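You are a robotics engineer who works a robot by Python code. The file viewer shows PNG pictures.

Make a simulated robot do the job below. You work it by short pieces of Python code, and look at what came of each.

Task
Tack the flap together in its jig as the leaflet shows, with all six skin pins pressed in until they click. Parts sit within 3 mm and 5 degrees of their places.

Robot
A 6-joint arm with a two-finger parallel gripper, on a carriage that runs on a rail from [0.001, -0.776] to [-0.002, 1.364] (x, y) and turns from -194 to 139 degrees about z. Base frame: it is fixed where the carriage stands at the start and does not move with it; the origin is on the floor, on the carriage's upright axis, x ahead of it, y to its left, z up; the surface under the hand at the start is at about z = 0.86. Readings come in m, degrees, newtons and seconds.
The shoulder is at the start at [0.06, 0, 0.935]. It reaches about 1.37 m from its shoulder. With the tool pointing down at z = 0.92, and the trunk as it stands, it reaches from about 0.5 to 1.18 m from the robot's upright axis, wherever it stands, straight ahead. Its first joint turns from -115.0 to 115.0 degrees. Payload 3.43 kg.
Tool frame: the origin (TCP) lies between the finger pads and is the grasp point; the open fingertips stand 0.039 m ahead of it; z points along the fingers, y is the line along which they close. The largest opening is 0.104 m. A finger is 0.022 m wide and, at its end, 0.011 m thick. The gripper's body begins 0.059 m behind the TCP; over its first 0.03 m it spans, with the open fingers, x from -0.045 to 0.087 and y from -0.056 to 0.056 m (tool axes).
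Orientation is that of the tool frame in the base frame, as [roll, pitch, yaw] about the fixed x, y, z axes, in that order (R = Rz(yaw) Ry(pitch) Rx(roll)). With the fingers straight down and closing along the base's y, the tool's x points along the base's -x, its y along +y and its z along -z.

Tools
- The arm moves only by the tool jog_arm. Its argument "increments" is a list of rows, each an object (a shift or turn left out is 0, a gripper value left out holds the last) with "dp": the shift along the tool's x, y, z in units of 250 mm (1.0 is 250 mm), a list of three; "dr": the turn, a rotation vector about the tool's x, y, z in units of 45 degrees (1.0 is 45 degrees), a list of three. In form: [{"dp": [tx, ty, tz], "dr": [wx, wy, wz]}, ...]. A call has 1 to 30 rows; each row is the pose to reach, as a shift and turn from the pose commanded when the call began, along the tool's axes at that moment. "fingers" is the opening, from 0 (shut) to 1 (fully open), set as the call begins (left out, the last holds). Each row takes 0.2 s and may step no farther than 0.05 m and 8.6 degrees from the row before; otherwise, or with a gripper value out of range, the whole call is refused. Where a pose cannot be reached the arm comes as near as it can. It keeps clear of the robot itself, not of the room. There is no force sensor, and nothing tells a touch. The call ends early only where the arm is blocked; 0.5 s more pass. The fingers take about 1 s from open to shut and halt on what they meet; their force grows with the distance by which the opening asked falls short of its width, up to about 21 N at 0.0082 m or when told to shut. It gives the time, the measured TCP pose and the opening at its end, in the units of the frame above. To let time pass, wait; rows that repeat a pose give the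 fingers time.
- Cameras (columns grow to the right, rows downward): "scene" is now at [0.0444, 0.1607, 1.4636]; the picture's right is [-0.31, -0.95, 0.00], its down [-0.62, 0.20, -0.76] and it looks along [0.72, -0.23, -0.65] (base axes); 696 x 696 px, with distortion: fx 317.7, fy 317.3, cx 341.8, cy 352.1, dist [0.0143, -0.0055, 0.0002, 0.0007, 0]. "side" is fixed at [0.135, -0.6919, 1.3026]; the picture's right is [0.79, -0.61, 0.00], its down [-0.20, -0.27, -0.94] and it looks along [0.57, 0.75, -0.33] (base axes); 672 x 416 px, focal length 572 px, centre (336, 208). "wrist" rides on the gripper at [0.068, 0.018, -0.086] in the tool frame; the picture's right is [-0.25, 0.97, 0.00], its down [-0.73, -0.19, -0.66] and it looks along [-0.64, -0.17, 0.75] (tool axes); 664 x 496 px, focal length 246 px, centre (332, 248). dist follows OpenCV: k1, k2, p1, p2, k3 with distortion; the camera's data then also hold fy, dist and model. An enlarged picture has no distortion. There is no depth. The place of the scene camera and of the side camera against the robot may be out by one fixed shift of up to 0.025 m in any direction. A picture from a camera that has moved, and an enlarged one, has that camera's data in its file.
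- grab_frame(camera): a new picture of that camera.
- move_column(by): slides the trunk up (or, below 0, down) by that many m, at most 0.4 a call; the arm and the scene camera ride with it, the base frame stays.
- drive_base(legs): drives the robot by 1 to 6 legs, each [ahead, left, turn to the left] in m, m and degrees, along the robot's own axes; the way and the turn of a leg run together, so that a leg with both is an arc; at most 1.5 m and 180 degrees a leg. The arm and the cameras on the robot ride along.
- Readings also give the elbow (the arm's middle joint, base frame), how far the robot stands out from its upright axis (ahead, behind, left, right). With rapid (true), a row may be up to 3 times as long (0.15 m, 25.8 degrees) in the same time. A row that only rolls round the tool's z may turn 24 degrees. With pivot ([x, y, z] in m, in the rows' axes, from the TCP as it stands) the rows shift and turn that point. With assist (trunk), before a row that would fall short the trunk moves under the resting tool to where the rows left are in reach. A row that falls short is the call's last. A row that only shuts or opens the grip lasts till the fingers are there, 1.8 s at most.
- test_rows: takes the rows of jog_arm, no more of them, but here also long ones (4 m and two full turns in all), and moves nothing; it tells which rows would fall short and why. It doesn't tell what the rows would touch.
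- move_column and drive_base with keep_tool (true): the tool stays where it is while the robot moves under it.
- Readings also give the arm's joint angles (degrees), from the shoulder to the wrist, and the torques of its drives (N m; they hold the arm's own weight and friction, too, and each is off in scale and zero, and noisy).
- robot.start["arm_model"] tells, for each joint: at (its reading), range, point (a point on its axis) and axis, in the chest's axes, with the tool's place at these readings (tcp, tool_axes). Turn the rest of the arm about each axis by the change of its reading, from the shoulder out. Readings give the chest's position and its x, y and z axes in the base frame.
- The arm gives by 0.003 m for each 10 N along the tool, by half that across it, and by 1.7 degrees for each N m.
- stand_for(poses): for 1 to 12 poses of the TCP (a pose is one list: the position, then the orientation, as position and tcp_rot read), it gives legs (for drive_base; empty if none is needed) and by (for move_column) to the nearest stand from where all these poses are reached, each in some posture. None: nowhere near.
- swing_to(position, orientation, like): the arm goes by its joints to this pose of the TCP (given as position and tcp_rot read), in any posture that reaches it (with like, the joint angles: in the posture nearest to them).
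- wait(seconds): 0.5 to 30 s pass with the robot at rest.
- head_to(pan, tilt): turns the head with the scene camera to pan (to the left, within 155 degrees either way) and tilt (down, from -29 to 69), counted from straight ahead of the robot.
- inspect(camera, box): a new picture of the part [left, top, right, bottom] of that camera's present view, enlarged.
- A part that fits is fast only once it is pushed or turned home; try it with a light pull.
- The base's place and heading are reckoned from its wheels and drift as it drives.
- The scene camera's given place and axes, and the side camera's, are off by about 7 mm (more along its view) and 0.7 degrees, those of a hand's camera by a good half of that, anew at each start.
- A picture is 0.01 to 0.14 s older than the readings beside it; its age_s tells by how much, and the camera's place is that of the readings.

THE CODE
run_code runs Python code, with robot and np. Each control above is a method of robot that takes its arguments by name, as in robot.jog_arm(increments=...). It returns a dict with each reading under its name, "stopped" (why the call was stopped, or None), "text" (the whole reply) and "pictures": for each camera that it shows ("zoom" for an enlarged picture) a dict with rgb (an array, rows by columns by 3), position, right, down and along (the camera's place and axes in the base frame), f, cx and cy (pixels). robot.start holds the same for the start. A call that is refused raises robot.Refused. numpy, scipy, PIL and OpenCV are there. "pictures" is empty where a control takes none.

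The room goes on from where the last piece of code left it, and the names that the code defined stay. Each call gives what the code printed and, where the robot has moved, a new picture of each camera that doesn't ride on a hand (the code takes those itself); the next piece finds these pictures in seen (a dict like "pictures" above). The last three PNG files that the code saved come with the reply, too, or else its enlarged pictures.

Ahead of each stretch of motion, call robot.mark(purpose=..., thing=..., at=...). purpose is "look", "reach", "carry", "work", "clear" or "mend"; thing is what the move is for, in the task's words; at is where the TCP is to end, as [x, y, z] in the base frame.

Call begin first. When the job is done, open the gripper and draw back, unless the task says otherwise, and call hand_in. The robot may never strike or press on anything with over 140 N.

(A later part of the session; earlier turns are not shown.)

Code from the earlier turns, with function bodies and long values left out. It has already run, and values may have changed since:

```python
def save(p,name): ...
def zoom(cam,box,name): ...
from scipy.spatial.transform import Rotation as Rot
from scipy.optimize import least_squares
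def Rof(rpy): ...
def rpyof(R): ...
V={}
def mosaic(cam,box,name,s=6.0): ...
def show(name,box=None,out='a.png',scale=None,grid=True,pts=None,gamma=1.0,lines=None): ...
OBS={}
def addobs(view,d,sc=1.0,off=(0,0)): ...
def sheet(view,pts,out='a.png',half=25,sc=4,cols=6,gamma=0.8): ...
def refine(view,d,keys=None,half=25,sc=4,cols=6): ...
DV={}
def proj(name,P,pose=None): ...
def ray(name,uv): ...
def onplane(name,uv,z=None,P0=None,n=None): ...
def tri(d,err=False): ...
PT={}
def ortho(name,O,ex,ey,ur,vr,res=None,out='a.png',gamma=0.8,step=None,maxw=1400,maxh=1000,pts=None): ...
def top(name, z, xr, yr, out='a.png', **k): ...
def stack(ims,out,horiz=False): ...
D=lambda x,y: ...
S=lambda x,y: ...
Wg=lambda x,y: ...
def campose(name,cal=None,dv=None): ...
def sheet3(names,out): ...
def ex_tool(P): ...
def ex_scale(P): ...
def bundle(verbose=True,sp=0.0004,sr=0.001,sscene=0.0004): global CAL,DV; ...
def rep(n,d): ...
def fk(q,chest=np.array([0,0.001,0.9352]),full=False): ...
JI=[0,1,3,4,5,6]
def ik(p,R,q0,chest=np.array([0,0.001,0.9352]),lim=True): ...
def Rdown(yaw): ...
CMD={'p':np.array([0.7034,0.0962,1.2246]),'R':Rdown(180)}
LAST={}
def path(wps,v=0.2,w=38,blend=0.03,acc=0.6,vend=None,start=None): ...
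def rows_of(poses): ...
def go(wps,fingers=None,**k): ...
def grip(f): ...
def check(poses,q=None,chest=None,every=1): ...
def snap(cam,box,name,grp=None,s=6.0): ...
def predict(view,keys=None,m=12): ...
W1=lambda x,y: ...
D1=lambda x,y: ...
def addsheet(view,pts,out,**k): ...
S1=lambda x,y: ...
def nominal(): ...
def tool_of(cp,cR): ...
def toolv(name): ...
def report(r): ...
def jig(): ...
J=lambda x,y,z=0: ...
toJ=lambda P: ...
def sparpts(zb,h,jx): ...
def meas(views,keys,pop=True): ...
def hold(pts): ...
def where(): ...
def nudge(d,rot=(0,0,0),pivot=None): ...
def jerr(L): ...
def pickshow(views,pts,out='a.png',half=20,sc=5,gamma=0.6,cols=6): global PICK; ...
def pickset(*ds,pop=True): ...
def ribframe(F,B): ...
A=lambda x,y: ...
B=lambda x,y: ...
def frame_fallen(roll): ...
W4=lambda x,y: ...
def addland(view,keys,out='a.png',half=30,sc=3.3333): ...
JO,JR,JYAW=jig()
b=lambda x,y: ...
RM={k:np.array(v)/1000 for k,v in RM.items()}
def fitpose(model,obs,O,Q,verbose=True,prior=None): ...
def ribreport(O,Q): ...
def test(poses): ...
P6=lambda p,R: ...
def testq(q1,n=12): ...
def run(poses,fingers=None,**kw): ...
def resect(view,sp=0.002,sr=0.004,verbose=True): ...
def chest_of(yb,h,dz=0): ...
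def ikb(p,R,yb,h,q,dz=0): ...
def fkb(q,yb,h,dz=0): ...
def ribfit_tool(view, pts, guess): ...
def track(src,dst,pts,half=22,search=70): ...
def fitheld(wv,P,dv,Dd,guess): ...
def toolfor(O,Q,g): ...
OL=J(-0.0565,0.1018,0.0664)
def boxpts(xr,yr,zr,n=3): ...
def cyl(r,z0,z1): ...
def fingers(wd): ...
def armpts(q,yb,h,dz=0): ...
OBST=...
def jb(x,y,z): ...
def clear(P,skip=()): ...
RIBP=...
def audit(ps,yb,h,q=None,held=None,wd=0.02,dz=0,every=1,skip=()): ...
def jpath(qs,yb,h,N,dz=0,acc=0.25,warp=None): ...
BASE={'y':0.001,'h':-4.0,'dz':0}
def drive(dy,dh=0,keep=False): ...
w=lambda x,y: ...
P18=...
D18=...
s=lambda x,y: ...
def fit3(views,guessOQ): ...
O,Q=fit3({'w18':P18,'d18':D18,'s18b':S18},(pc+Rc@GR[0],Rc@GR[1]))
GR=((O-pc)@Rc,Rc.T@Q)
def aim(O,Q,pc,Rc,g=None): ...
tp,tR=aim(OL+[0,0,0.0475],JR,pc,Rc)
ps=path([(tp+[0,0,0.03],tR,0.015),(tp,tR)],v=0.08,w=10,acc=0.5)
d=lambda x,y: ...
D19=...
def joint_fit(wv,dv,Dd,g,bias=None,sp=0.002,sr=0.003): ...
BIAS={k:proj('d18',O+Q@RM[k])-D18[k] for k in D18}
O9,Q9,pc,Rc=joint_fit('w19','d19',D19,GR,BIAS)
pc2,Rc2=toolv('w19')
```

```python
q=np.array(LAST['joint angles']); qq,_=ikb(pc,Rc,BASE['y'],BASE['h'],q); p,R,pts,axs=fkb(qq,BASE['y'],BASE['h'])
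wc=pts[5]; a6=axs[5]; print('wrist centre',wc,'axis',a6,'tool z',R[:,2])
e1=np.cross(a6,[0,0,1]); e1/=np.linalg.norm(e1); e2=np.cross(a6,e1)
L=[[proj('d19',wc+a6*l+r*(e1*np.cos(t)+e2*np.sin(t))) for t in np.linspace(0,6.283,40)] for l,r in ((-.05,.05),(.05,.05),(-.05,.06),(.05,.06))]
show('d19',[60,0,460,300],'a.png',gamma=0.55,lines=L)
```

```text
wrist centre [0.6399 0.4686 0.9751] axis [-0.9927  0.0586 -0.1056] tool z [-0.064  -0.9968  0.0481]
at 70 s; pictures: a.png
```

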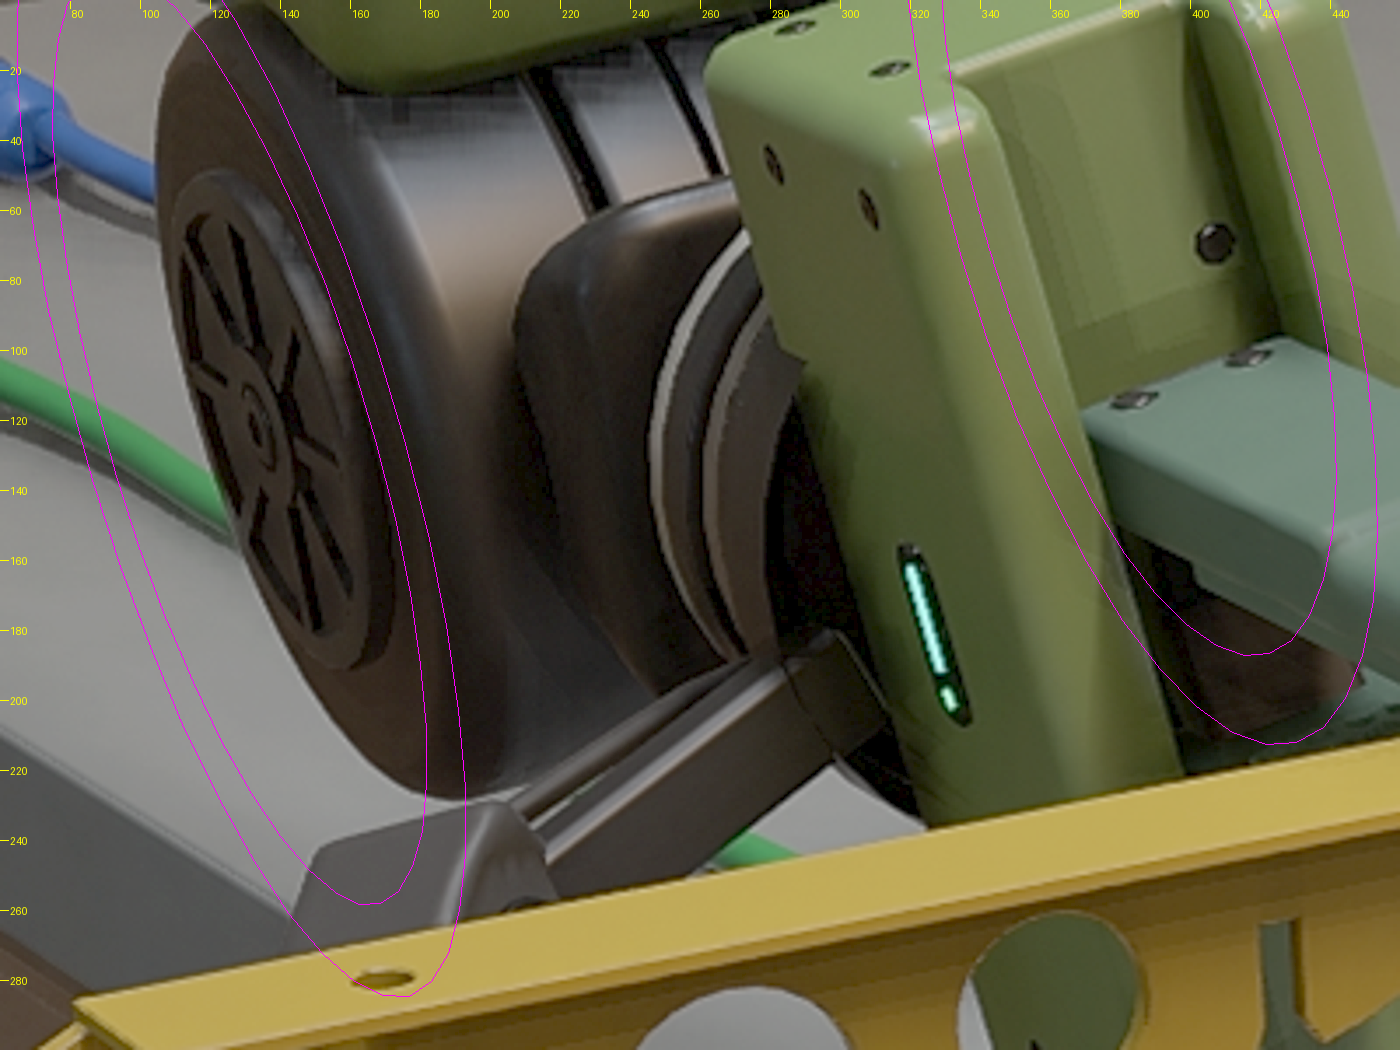

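```python
def armpts(q,yb,h,dz=0):
    p,R,pts,axs=fkb(q,yb,h,dz); wc=pts[5]; a6=axs[5]; e1=np.cross(a6,R[:,2]); e1/=np.linalg.norm(e1); e2=np.cross(a6,e1)
    hs=[wc+a6*l+0.05*(e1*np.cos(a)+e2*np.sin(a)) for l in (-.05,0,.05) for a in np.linspace(0,6.28,12)]
    f=axs[4]; g2=np.cross(f,a6)
    fa=[wc-f*l+0.065*(a6*np.cos(a)+g2*np.sin(a)) for l in (.06,.16,.3) for a in np.linspace(0,6.28,8)]
    return np.array(hs+fa)
a=nudge([0.0004,-0.0004,-0.003]); b_=(a[0]+[0,0,-0.028],a[1])
go([a+(0.002,),b_],v=0.03,acc=0.3); where()
snap('wrist',[200,0,520,300],'w20',s=4); show('w20',out='a.png',gamma=0.7)
snap('side',[150,165,270,255],'d20'); show('d20',out='b.png',gamma=0.7)
track('w18','w20',{k:P18[k] for k in ('sB','tooth','oT')},half=15,search=12)
snap('scene',[370,290,486,406],'s20'); show('s20',[50,150,400,450],out='c.png',gamma=0.7)
```

```text
t 71.9 stop None act [0.6259 0.255  0.9543] err mm [-2.6  1.3 -0.3] rot err [-0.14  0.46 -0.35] read-act [1.9 1.8 0.4] w 0.0175 
   q [-6.5, 43.8, 0.0, 133.0, -83.9, 93.0, 98.0] tq [-3.64, -53.19, -2.86, -0.89, -0.21, 1.58, -0.43] chest [-0.0009, 0.4487, 0.9351]
   fMouth [-49.  108.6  39. ]  fEnd [-48.9 108.6  68.5]  rMouth [ 27.5 108.5  55.8]  rEnd [ 27.5 108.5  68.3]
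track {'sB': ([0.3, -0.3], 0.93), 'tooth': ([-7.1, 10.2], -0.53), 'oT': ([-0.5, -0.4], 0.97)}
at 72 s; pictures: scene, side, a.png, b.png, c.png
```

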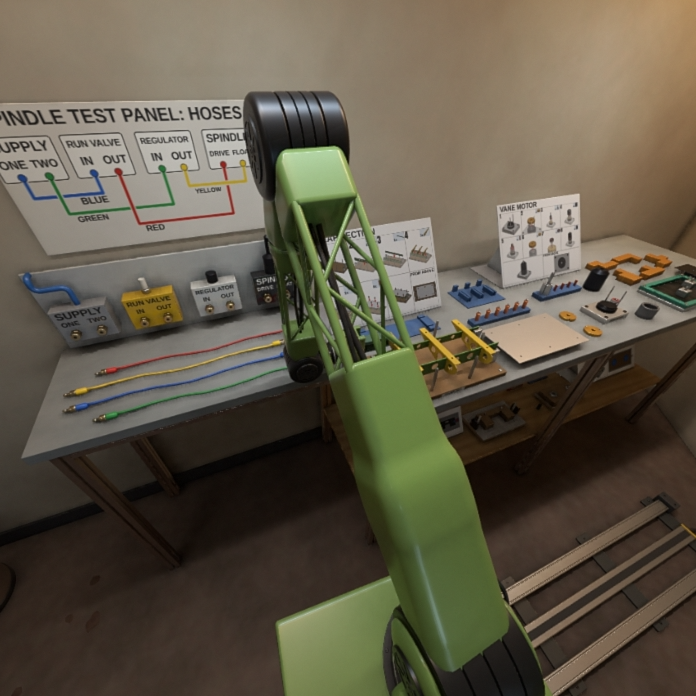

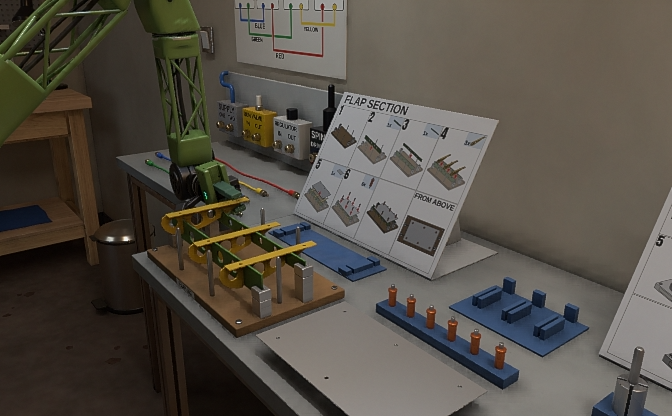

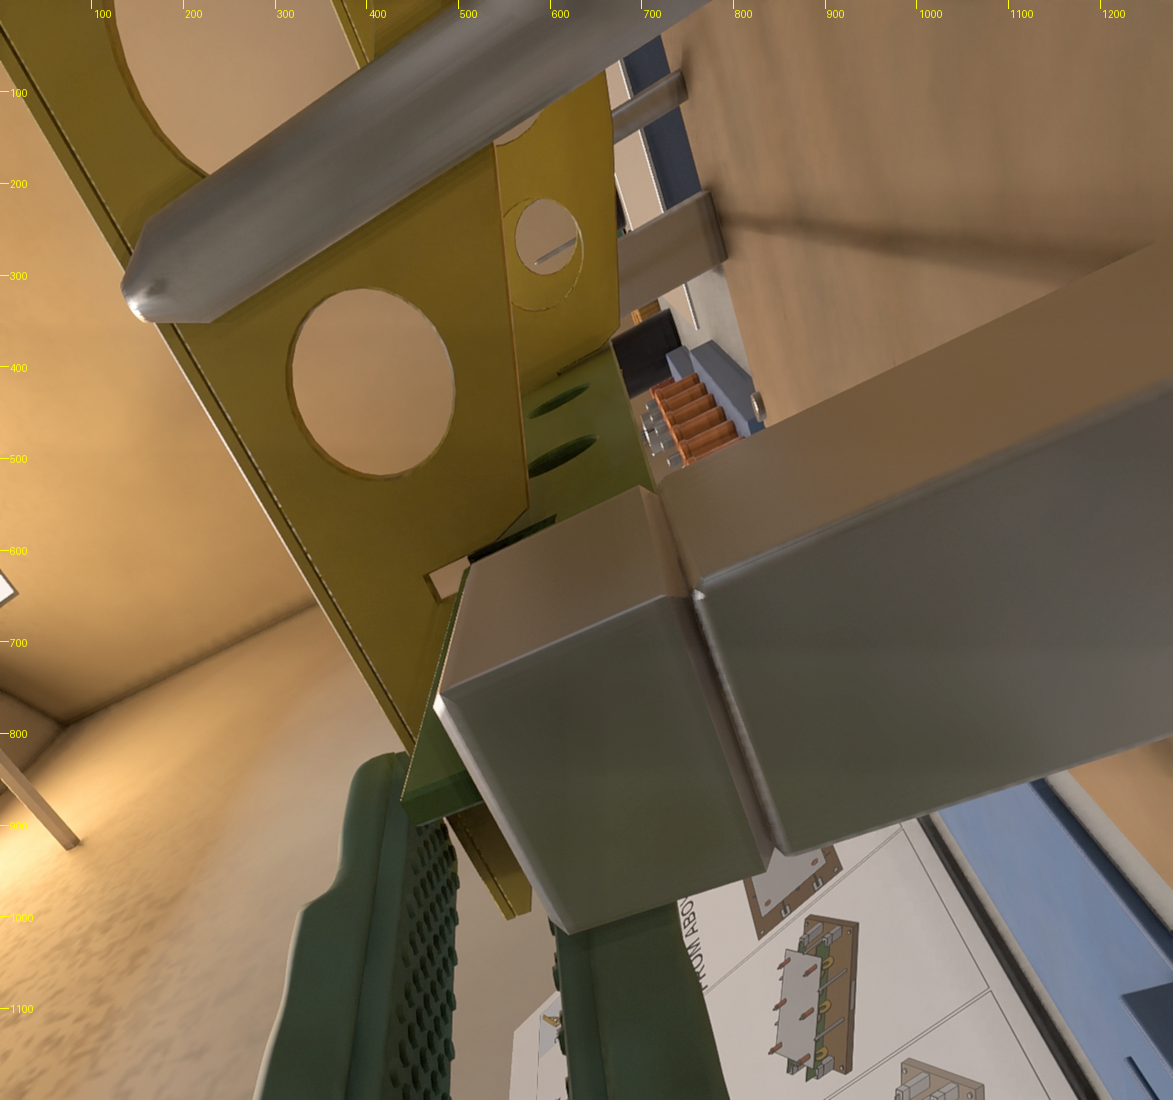

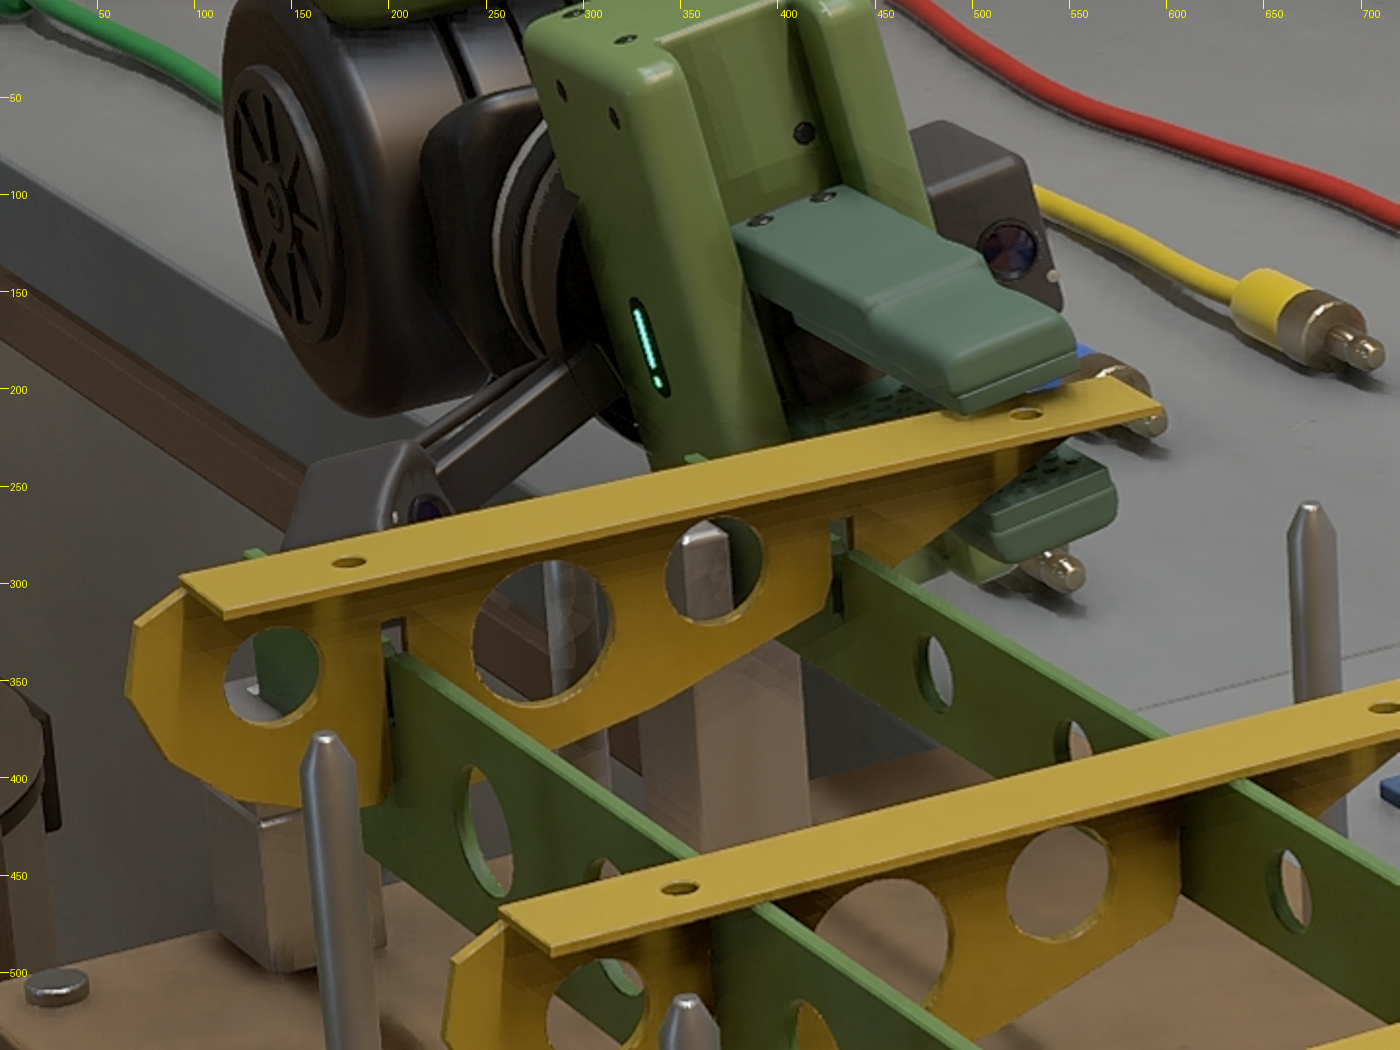

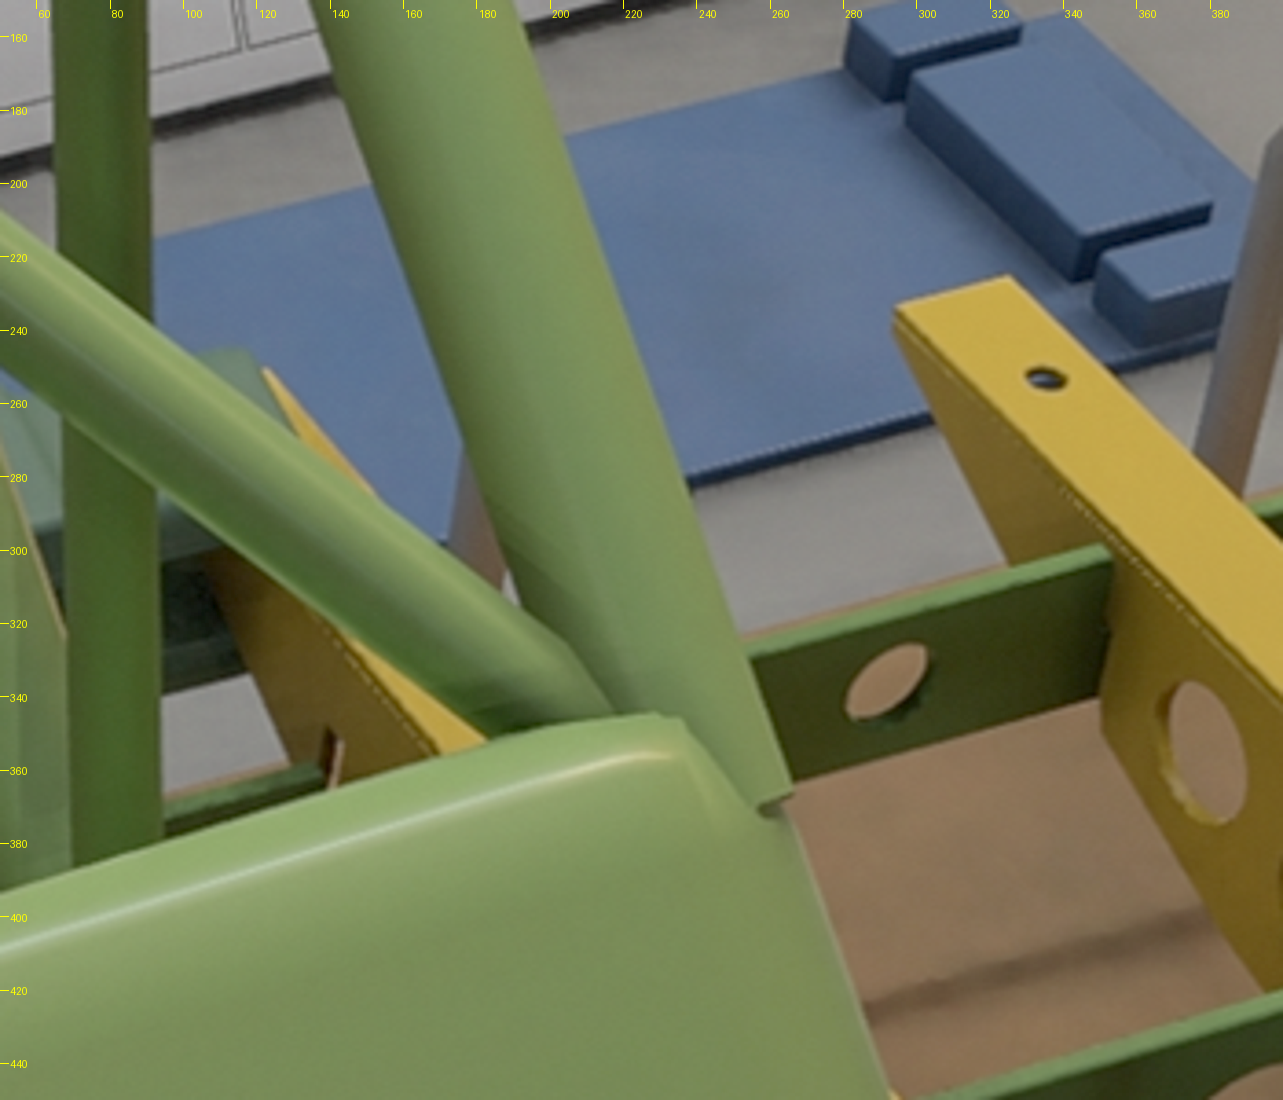

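```python
D20={k:np.array(v) for k,v in dict(F=d(349,562),B=d(1026,414),cNf=d(225,609),cNw=d(179,577),cTf=d(1162,406),cTw=d(1113,376)).items()}
D20t=track('d19','d20',{k:D19[k] for k in ('F','cNf','B')},half=10,search=20); D20.update(D20t)
PT['fkc']=tri({'w19':np.array([815,385])/0.7543,'s0':proj('s0',J(0.0291-0.0091,0.1712,0.0558))}); print(toJ(PT['fkc'])*1000)
OBS['w20']={'pL':np.array([128,295])/0.9167,'s2Ltop':np.array([409,812])/0.9167,'fkc':np.array([440,700])/0.9167}
O9,Q9,pc,Rc=joint_fit('w20','d20',D20,GR,BIAS); ribreport(O9,Q9)
DV[V['s20']['grp']]=DV['s18'].copy()
OBS['s20']={'midB':np.array([50+1046/3.6667,150+378/3.6667])}; print(proj('s20',PT['midB'])-OBS['s20']['midB'])
print('slot end',proj('s20',O9+Q9@RM['sB']),np.array([50+334/3.6667,150+733/3.6667]),'tail',proj('s20',O9+Q9@RM['cTf']),np.array([50+266/3.6667,150+367/3.6667]))
OBS.pop('s20')
stack([show('d20',[170,290,240,390],None,gamma=0.6,scale=7),show('d20',[400,240,470,340],None,gamma=0.6,scale=7)],'a.png',1)
```

```text
track {'F': ([19.0, -70.0], 0.24), 'cNf': ([20.0, -87.0], 0.64), 'B': ([3.4, -72.2], 0.62)}
[ 20.1526 171.2431  55.6156]
dp [-2.76 -6.79 -3.49] dr [-7.63  3.58  1.35] res [ 35.3 -31.    3.1   4.4   5.7  10.4  -7.1  49.6  10.7  85.8  -7.5  66.5   6.8 -84.8   4.4 -39.5   1.6 -28.2]
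rib origin J [-54.14 101.4   97.82] rpy vs jig [-7.61  3.94  0.79]
   fMouth [-47.9 103.8  53.6]  fEnd [-45.9 107.8  82.8]  rMouth [ 29.4 107.1  65.2]  rEnd [ 30.3 108.8  77.5]
[-0.9173 -0.103 ]
slot end [142.6744 333.2917] [141.0901 349.9073] tail [116.8454 236.1195] [122.5448 250.09  ]
at 72 s; pictures: a.png
```

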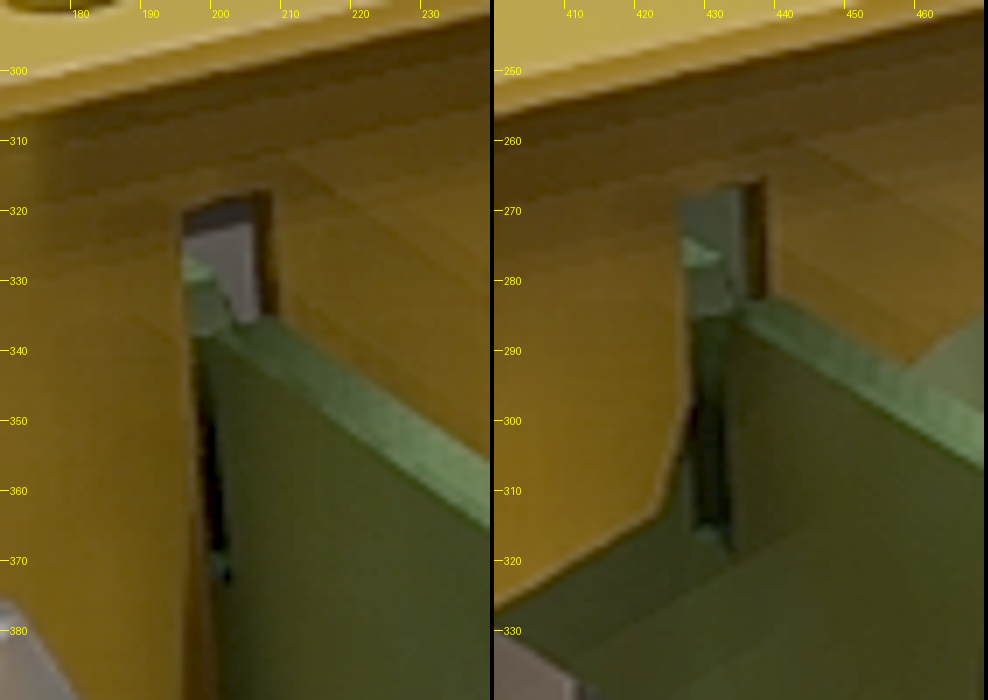

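```python
D20={k:np.array(v) for k,v in dict(F=d(349,562),B=d(1026,414),cNf=d(225,608),cNw=d(179,576),cTf=d(1162,406),cTw=d(1113,375)).items()}
sheet('d20',D20,'b.png',half=20,sc=5)
sheet('w20',OBS['w20'],'c.png',half=30,sc=4,gamma=0.6)
O9,Q9,pc,Rc=joint_fit('w20','d20',D20,GR,BIAS); ribreport(O9,Q9)
print('slot end',proj('s20',O9+Q9@RM['sB']),np.array([50+334/3.6667,150+733/3.6667]),'tail',proj('s20',O9+Q9@RM['cTf']),np.array([50+266/3.6667,150+367/3.6667]))
```

```text
dp [ 0.55 -0.89  0.21] dr [ 0.06 -0.17  0.06] res [ 2.9 -0.6 -2.6  0.1  0.3  0.4  0.5 -0.7  1.1  0.3 -0.6  2.   0.5 -0.9  0.7  0.2 -1.1  0. ]
rib origin J [-56.67 101.7   82.83] rpy vs jig [ 0.05  0.1  -0.22]
   fMouth [-47.4 109.8  39.8]  fEnd [-47.4 109.8  69.3]  rMouth [ 29.  109.5  56.7]  rEnd [ 29.  109.5  69.2]
slot end [140.5406 349.9632] [141.0901 349.9073] tail [122.098  250.4595] [122.5448 250.09  ]
at 72 s; pictures: b.png, c.png
```

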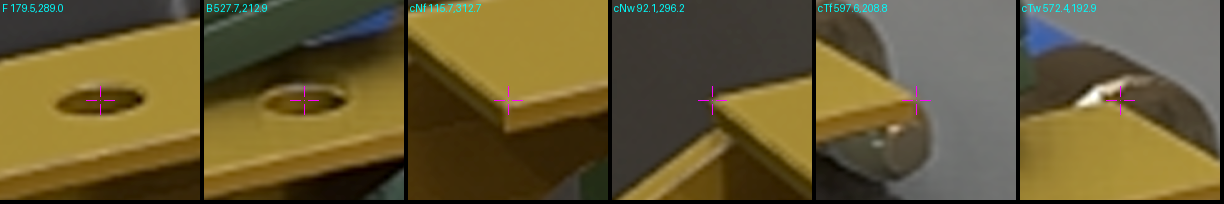

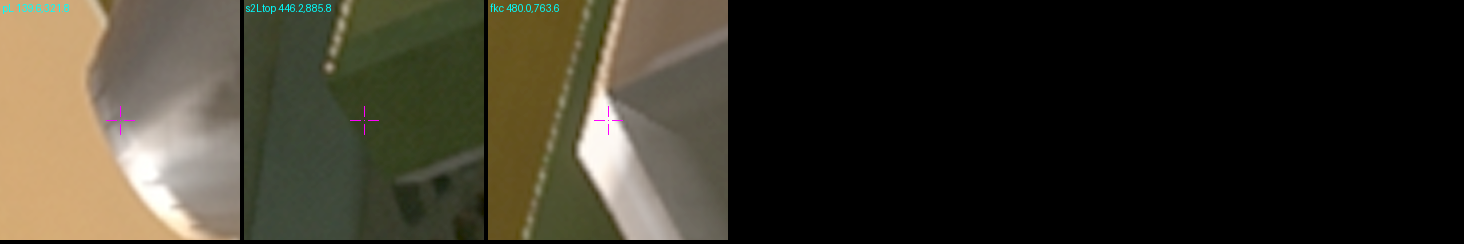

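```python
go([nudge([0,0.0003,-0.003])+(0.002,),nudge([0,0.0003,-0.0165])],v=0.02,acc=0.3); where()
snap('side',[150,175,270,265],'d21'); show('d21',out='b.png',gamma=0.7)
pickshow(['d21'],{k:OL+JR@RM[k] for k in ('F','cNf','cNw','B','cTf','cTw')}); OBS['d21']={}
```

```text
t 73.3 stop None act [0.627  0.2557 0.9398] err mm [-1.5  1.7  1.7] rot err [-0.    0.4  -0.27] read-act [ 1.6  1.2 -1.9] w 0.0175 
   q [-6.5, 45.4, 0.0, 133.0, -83.8, 92.9, 99.6] tq [-2.83, -54.32, -3.72, -0.65, -0.08, 1.5, -0.53] chest [-0.0009, 0.4487, 0.9351]
   fMouth [-46.3 110.4  25.2]  fEnd [-46.2 110.3  54.7]  rMouth [ 30.1 110.2  42.2]  rEnd [ 30.2 110.1  54.7]
at 73 s; pictures: scene, side, b.png, a.png
```

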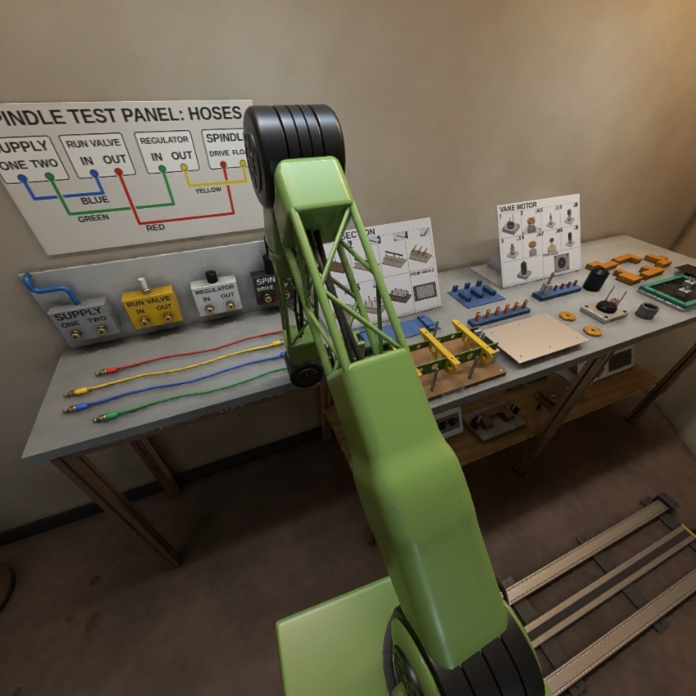

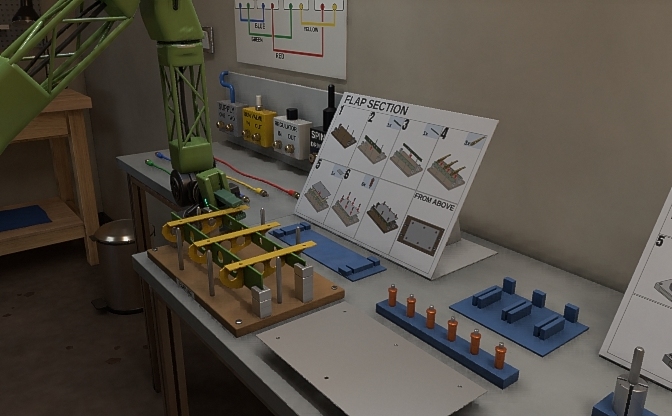

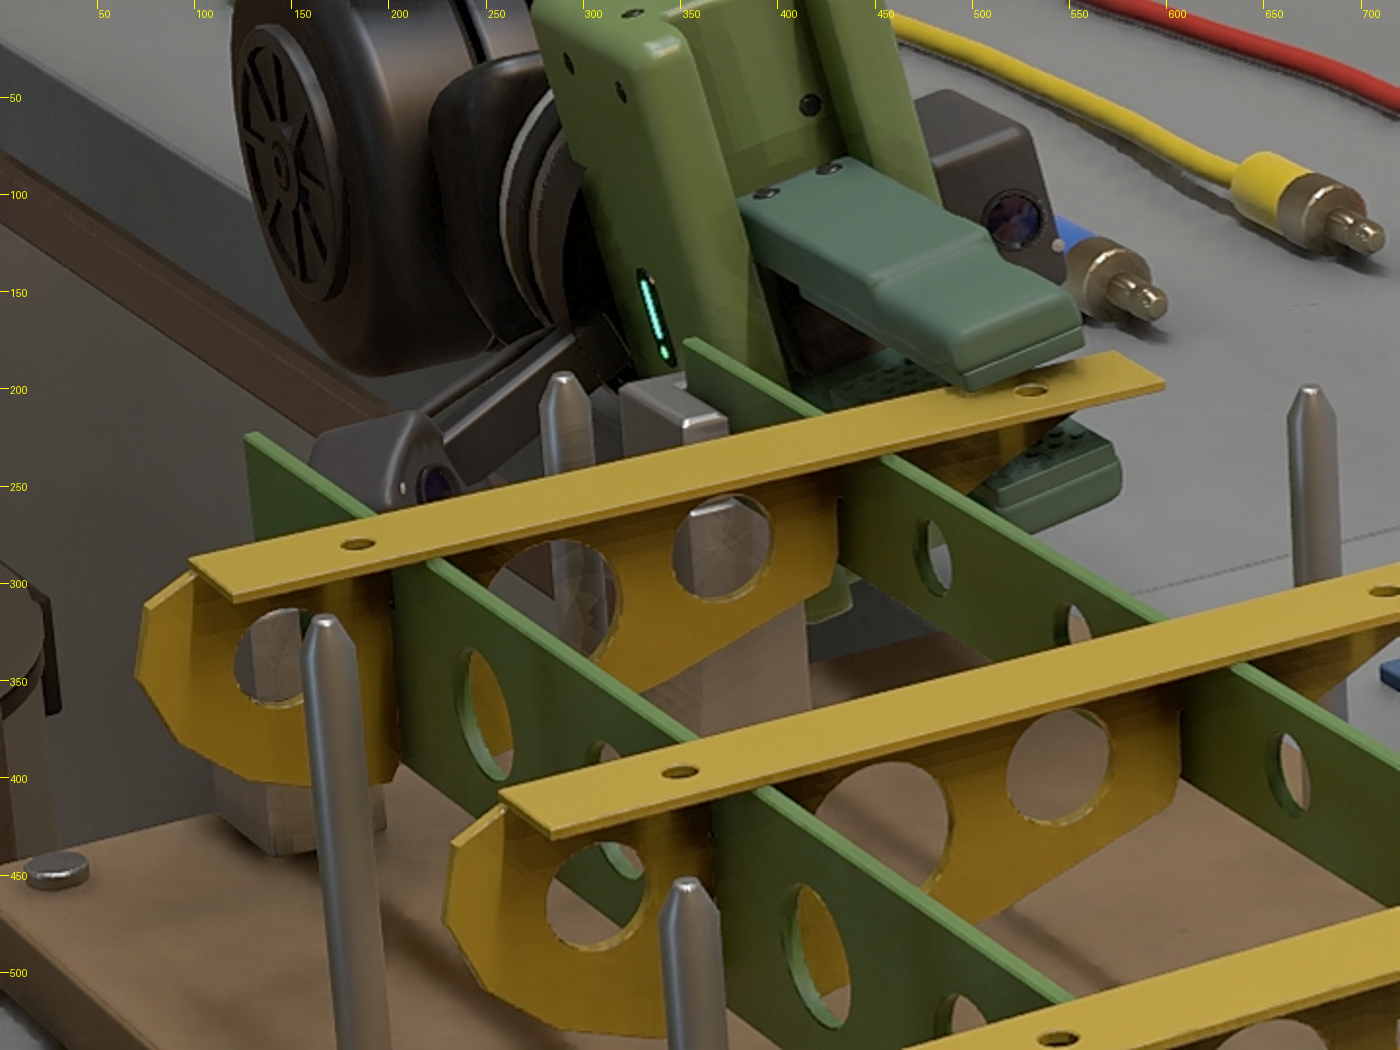

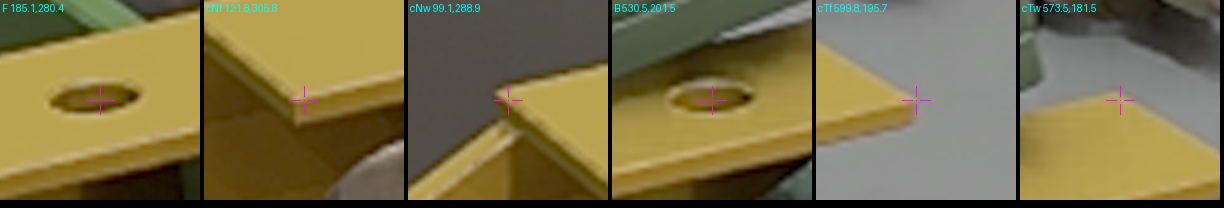

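```python
SM={'hFL':(-58,110),'hFM':(-58,0),'hFR':(-58,-110),'hBL':(58,110),'hBM':(58,0),'hBR':(58,-110),'cFL':(-78.5,135),'cFR':(-78.5,-135),'cBL':(78.5,135),'cBR':(78.5,-135)}
SM={k:np.array([v[0],v[1],0])/1000 for k,v in SM.items()}
ks=[k for k in SM if k in PT]; Xs=np.array([PT[k] for k in ks]); Ms=np.array([SM[k] for k in ks])
QS=Rot.align_vectors(Xs-Xs.mean(0),Ms-Ms.mean(0))[0].as_matrix(); OS=Xs.mean(0)-QS@Ms.mean(0)
print(OS,rpyof(QS)); print({k:((PT[k]-OS)@QS*1000).round(1).tolist() for k in ks})
RH=np.array([[0,1,0],[0,0,1],[1,0,0]],float).T
gs=np.array([-0.0785+0.022-0.0195,-0.024,-0.0007])
SKO=J(0.0014,-0.008,0.0678)
Ps1,Rs1=OS+QS@gs,Rof([0,0,rpyof(QS)[2]])@RH; Ps2,Rs2=SKO+JR@gs,JR@RH
print(Ps1,Ps2)
for yb,h in ((0.448,-62),(0.5,-64),(0.55,-65),(0.6,-67)):
    for nm,p,R in (('pre',Ps1-[0.06,0,0],Rs1),('pick',Ps1,Rs1),('hi',Ps2+[0,0,0.04],Rs2),('place',Ps2,Rs2),('back',Ps2-[0.04,0,0],Rs2)):
        q,e=ikb(p,R,yb,h,[0,45,0,120,80,85,90]); q2,e2=ikb(p,R@Rof([0,0,180]),yb,h,[0,45,0,120,80,85,-90]); print(yb,h,nm,q[JI].round(0),round(e,1),q2[6].round(0))
print(robot.stand_for(poses=[P6(Ps1,Rs1),P6(Ps2,Rs2)])['text'])
```

```text
[ 0.5511 -0.2266  0.8871] [ 0.0199 -0.0035  0.2929]
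{'hFL': [-58.0, 110.1, -0.0], 'hBL': [58.0, 110.1, 0.0], 'hBM': [58.0, 0.0, 0.1], 'hBR': [58.1, -110.0, 0.1], 'cFL': [-78.4, 134.9, -0.0], 'cBL': [78.4, 134.9, -0.1], 'cBR': [78.4, -135.0, -0.1]}
[ 0.4752 -0.2509  0.8864] [0.4897 0.0962 0.9463]
0.448 -62 pre [ 13.  51. 122. 105.  88. -83.] 0.0 -172.0
0.448 -62 pick [  8.  51. 119. 109.  87. -81.] 0.0 -172.0
0.448 -62 hi [ -8.  37. 147. 115.  90. -93.] 58.0 -172.0
0.448 -62 place [ -8.  43. 147. 113.  93. -99.] 60.4 -172.0
0.448 -62 back [ -3.  43. 147. 105.  92. -99.] 75.9 -172.0
0.5 -64 pre [ 12.  52. 115. 103.  87. -77.] 0.0 -172.0
0.5 -64 pick [  7.  52. 113. 108.  85. -76.] 0.0 -172.0
0.5 -64 hi [ -8.  38. 147. 118.  91. -94.] 27.4 -172.0
0.5 -64 place [ -8.  43. 147. 117.  94. -99.] 29.5 -172.0
0.5 -64 back [ -3.  43. 147. 109.  93. -99.] 44.4 -172.0
0.55 -65 pre [ 12.  53. 109. 102.  86. -72.] 0.0 -172.0
0.55 -65 pick [  8.  54. 106. 106.  84. -71.] 0.0 -172.0
0.55 -65 hi [ -7.  38. 146. 122.  92. -94.] 0.0 -172.0
0.55 -65 place [ -7.  43. 147. 121.  95. -98.] 0.0 -172.0
0.55 -65 back [ -2.  43. 147. 114.  94. -99.] 13.0 -172.0
0.6 -67 pre [ 10.  55. 102. 101.  85. -67.] 0.0 -172.0
0.6 -67 pick [  6.  56.  99. 105.  83. -66.] 0.0 -172.0
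0.6 -67 hi [ -6.  39. 141. 119.  90. -90.] 0.0 -172.0
0.6 -67 place [ -6.  43. 141. 119.  92. -94.] 0.0 -172.0
0.6 -67 back [ -2.  43. 144. 115.  93. -96.] 0.0 -172.0
legs: [[-0.0049, 0.0654, 0.0], [0.0, 0.0, 15.0]]
by: 0.0
at 73 s; pictures: scene, side
```

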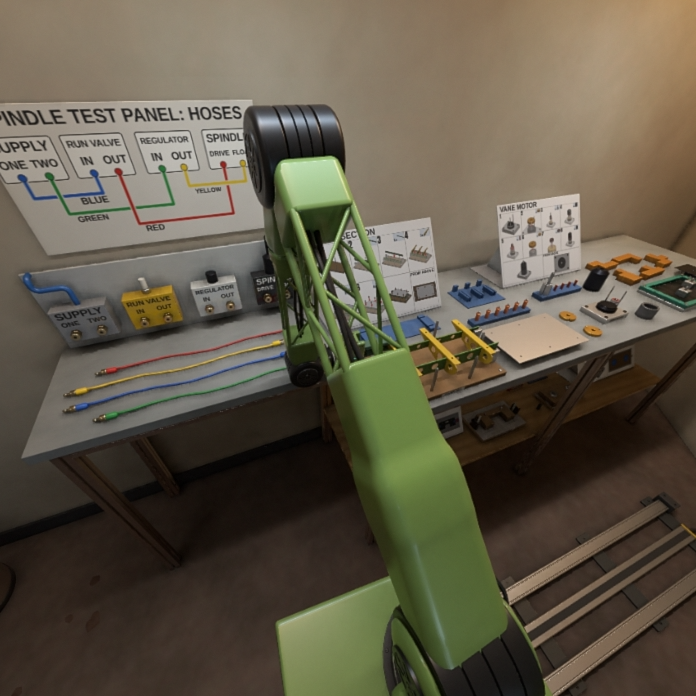

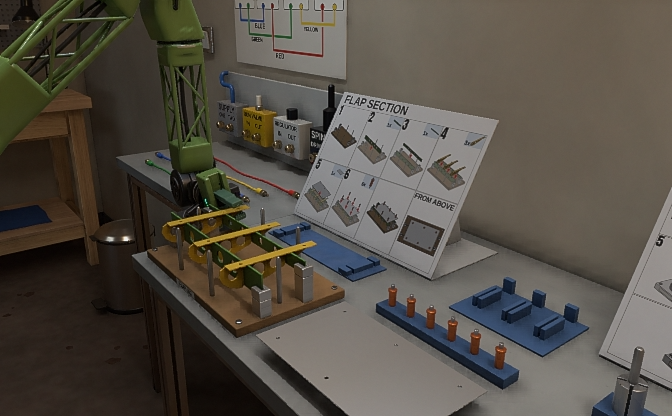

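```python
OBST['ribL']=jb((-.09,.08),(.094,.1115),(.022,.0666))
a=CMD['p'].copy(); R=CMD['R']
end=a+[0,0.04,0.125]
robot.mark(purpose='clear',thing='third rib',at=end.tolist())
run([(a,R),(a+[0,0.001,0],R)],fingers=0.27)
ps=path([(a+[0.002,0.04,0.002],R,0.02),(end,R)],v=0.15)
audit(ps,BASE['y'],BASE['h'],wd=0.028,every=1)
run(ps)
snap('side',[150,185,330,300],'d22'); show('d22',out='b.png',gamma=0.7)
pts={}
for nm,yy in (('L',0.1018),('M',-0.0082),('R',-0.1182)):
    for k in ('F','B'): pts[nm+k]=J(-0.0565,yy,0.0664)+JR@RM[k]
snap('scene',[385,300,505,416],'s22'); DV[V['s22']['grp']]=DV['s18'].copy()
pickshow(['s22','d22'],pts)
```

```text
t 74.1 stop None act [0.6275 0.2566 0.938 ] err mm [-1.   1.6 -0.1] rot err [-0.01  0.43 -0.33] read-act [1.  1.1 0.4] w 0.0282 
   q [-6.6, 45.4, 0.0, 132.9, -83.7, 92.9, 99.5] tq [-3.24, -52.79, -2.85, -0.67, 0.03, 1.26, -0.29] chest [-0.0011, 0.4501, 0.9351]
0 [0.629 0.259 0.938] [ -7.  45. 133. -84.  93. 100.] st  1  | body    12 jigbase  fing    -7 ribL     arm     6 hoses   
1 [0.629 0.272 0.939] [ -8.  45. 133. -82.  93. 100.] st  1  | body    15 bench    fing     6 ribL     arm     6 hoses   
2 [0.63  0.291 0.947] [-10.  45. 133. -81.  93.  99.] st  2  | body    27 bench    fing    19 forkB1   arm    12 hoses   
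3 [0.63  0.294 0.973] [-10.  42. 132. -81.  94.  96.] st  3  | body    45 hoses    fing    24 forkB1   arm    39 hoses   
4 [0.63  0.294 0.999] [-10.  40. 132. -81.  94.  94.] st  3  | body    53 forkB1   fing    38 sparB    arm    67 hoses   
5 [0.629 0.294 1.024] [-10.  37. 132. -81.  94.  91.] st  3  | body    59 forkB1   fing    57 sparB    arm    96 hoses   
6 [0.629 0.294 1.046] [-10.  35. 132. -81.  95.  88.] st  2  | body    71 forkB1   fing    76 sparB    arm   118 hoses   
7 [0.629 0.294 1.059] [-10.  34. 131. -81.  95.  87.] st  1  | body    80 forkB1   fing    88 sparB    arm   130 hoses   
8 [0.629 0.294 1.063] [-10.  34. 131. -81.  95.  87.] st  0  | body    83 forkB1   fing    92 sparB    arm   134 hoses   
t 76.4 stop None act [0.6285 0.2968 1.0627] err mm [-0.1  2.8 -0.4] rot err [ 0.05  0.45 -0.33] read-act [-0.2  0.1  0.6] w 0.0282 
   q [-10.5, 33.5, 0.0, 131.1, -80.9, 95.3, 85.9] tq [-3.68, -46.39, -3.23, -4.05, -0.74, 1.43, -0.35] chest [-0.001, 0.45, 0.9351]
at 76 s; pictures: scene, side, b.png, a.png
```

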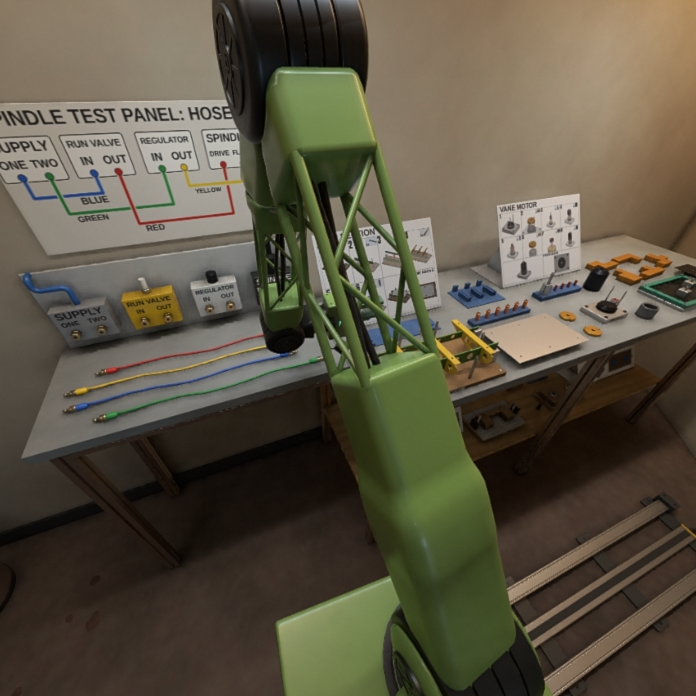

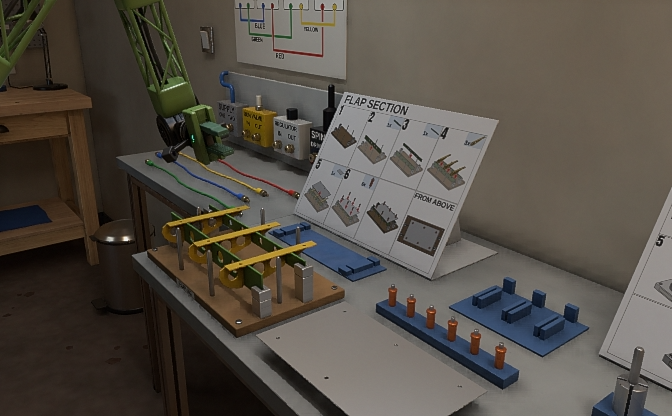

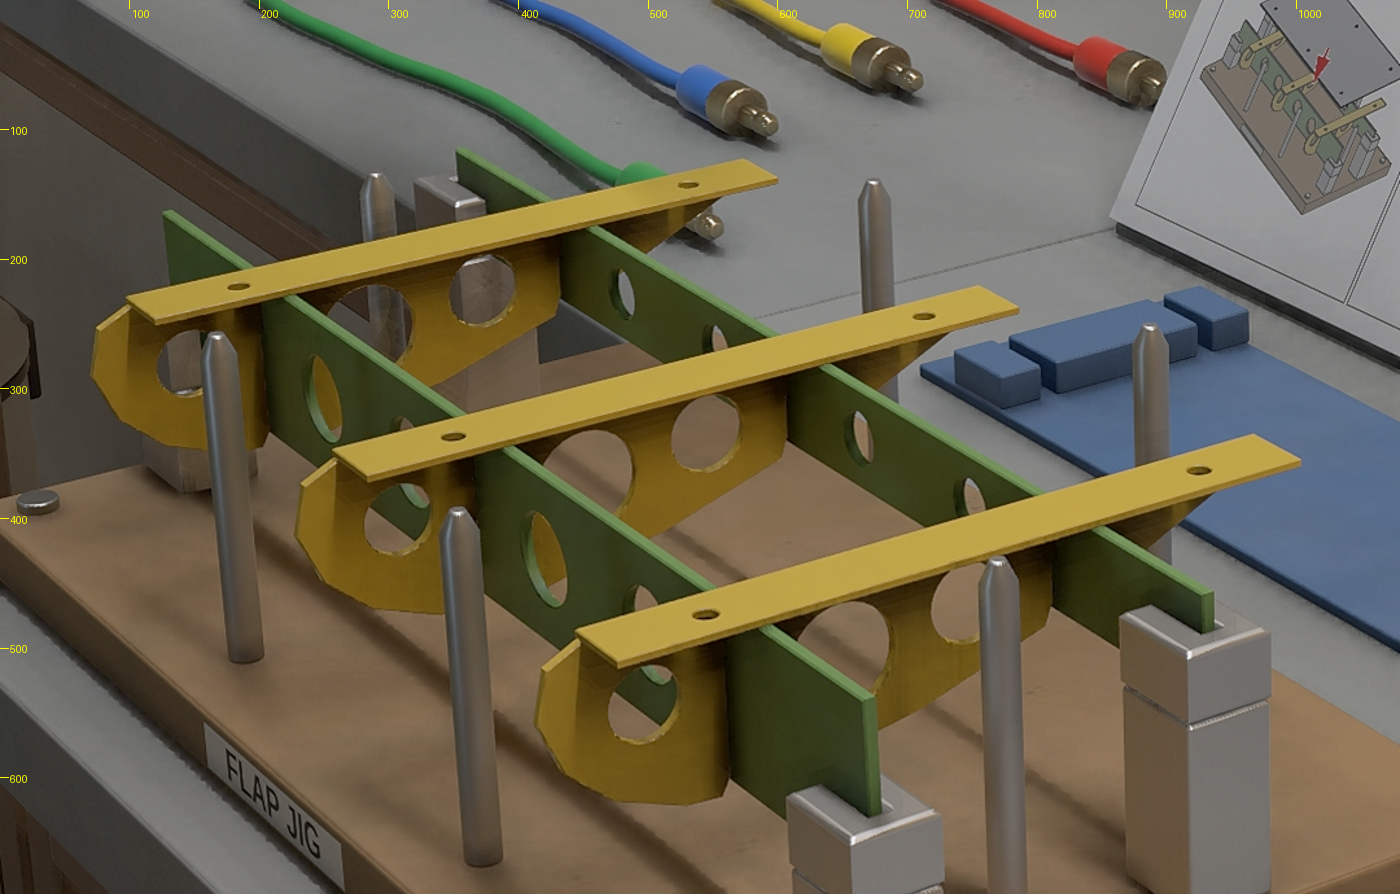

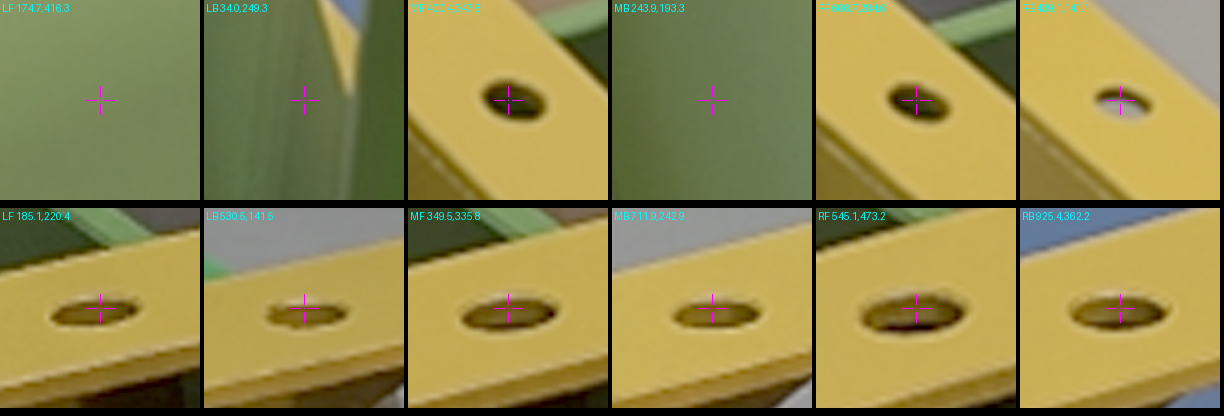

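```python
OBS['s22']={};OBS['d22']={}
def drive(dy,dh=0):
    h=np.radians(BASE['h']); c0,R0_=np.array(LAST['chest position']),np.array(LAST['chest axes']).T
    legs=([[float(dy*np.sin(h)),float(dy*np.cos(h)),0.0]] if abs(dy)>1e-4 else [])+([[0.0,0.0,float(dh)]] if abs(dh)>1e-3 else [])
    r=robot.drive_base(legs=legs); print(r['text'])
    c1,R1=np.array(r['chest position']),np.array(r['chest axes']).T
    dR=Rof([0,0,rpyof(R1)[2]-rpyof(R0_)[2]])
    CMD['p']=c1+dR@(CMD['p']-c0); CMD['R']=dR@CMD['R']
    BASE.update(y=c1[1],h=rpyof(R1)[2]); report(r); print(BASE)
CMD['p']=CMD['p']+[-0.0007,0.002,0]; CMD['R']=Rot.from_rotvec(np.radians([0,0.3,-0.3])).as_matrix()@CMD['R']
robot.mark(purpose='reach',thing='skin',at=Ps1.tolist())
drive(0.17,-64)
robot.mark(purpose='look',thing='skin and jig',at=CMD['p'].tolist())
r=robot.head_to(pan=12,tilt=40.6); report(r)
```

```text
clock: 80.7
position: [0.1378, -0.0136, 1.0629]
tcp_rot: [-87.4, 11.1, 112.8]
gripper_width: 0.0282
joint angles: [-10.5, 33.5, 0.0, 131.1, -80.9, 95.3, 86.0]
joint torques: [-2.71, -45.27, -3.44, -4.67, -0.26, 1.37, -0.35]
elbow: [0.2454, 0.2069, 1.4843]
trunk travel left (down, up): [-0.55, 0.44]
robot x, y, heading: [-0.0005, 0.62, -68.1]
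stands out: [1.558, 0.955, 0.489, 0.73]
chest position: [-0.0012, 0.6181, 0.9343]
chest axes: [[0.3735, -0.9276, 0.0], [0.9276, 0.3735, 0.0], [0.0, 0.0, 1.0]]
head pan, tilt: [-18.0, 40.6]
t 80.7 stop None act [ 0.1371 -0.013   1.0628] err mm [0.7 1.5 0.5] rot err [ 0.02 -0.02 -0.08] read-act [ 0.7 -0.6  0.1] w 0.0282 
   q [-10.5, 33.5, 0.0, 131.1, -80.9, 95.3, 86.0] tq [-2.71, -45.27, -3.44, -4.67, -0.26, 1.37, -0.35] chest [-0.0012, 0.6181, 0.9343]
{'y': np.float64(0.6181), 'h': np.float64(-68.067720158509), 'dz': 0}
t 82.1 stop None act [ 0.1369 -0.0132  1.0628] err mm [0.4 1.3 0.5] rot err [ 0.02 -0.02 -0.1 ] read-act [ 0.7 -0.5  0. ] w 0.0282 
   q [-10.5, 33.5, 0.0, 131.1, -80.9, 95.3, 86.0] tq [-2.93, -46.27, -3.59, -4.04, -0.5, 1.19, -0.36] chest [-0.0012, 0.618, 0.9343]
at 82 s; pictures: scene, side
```

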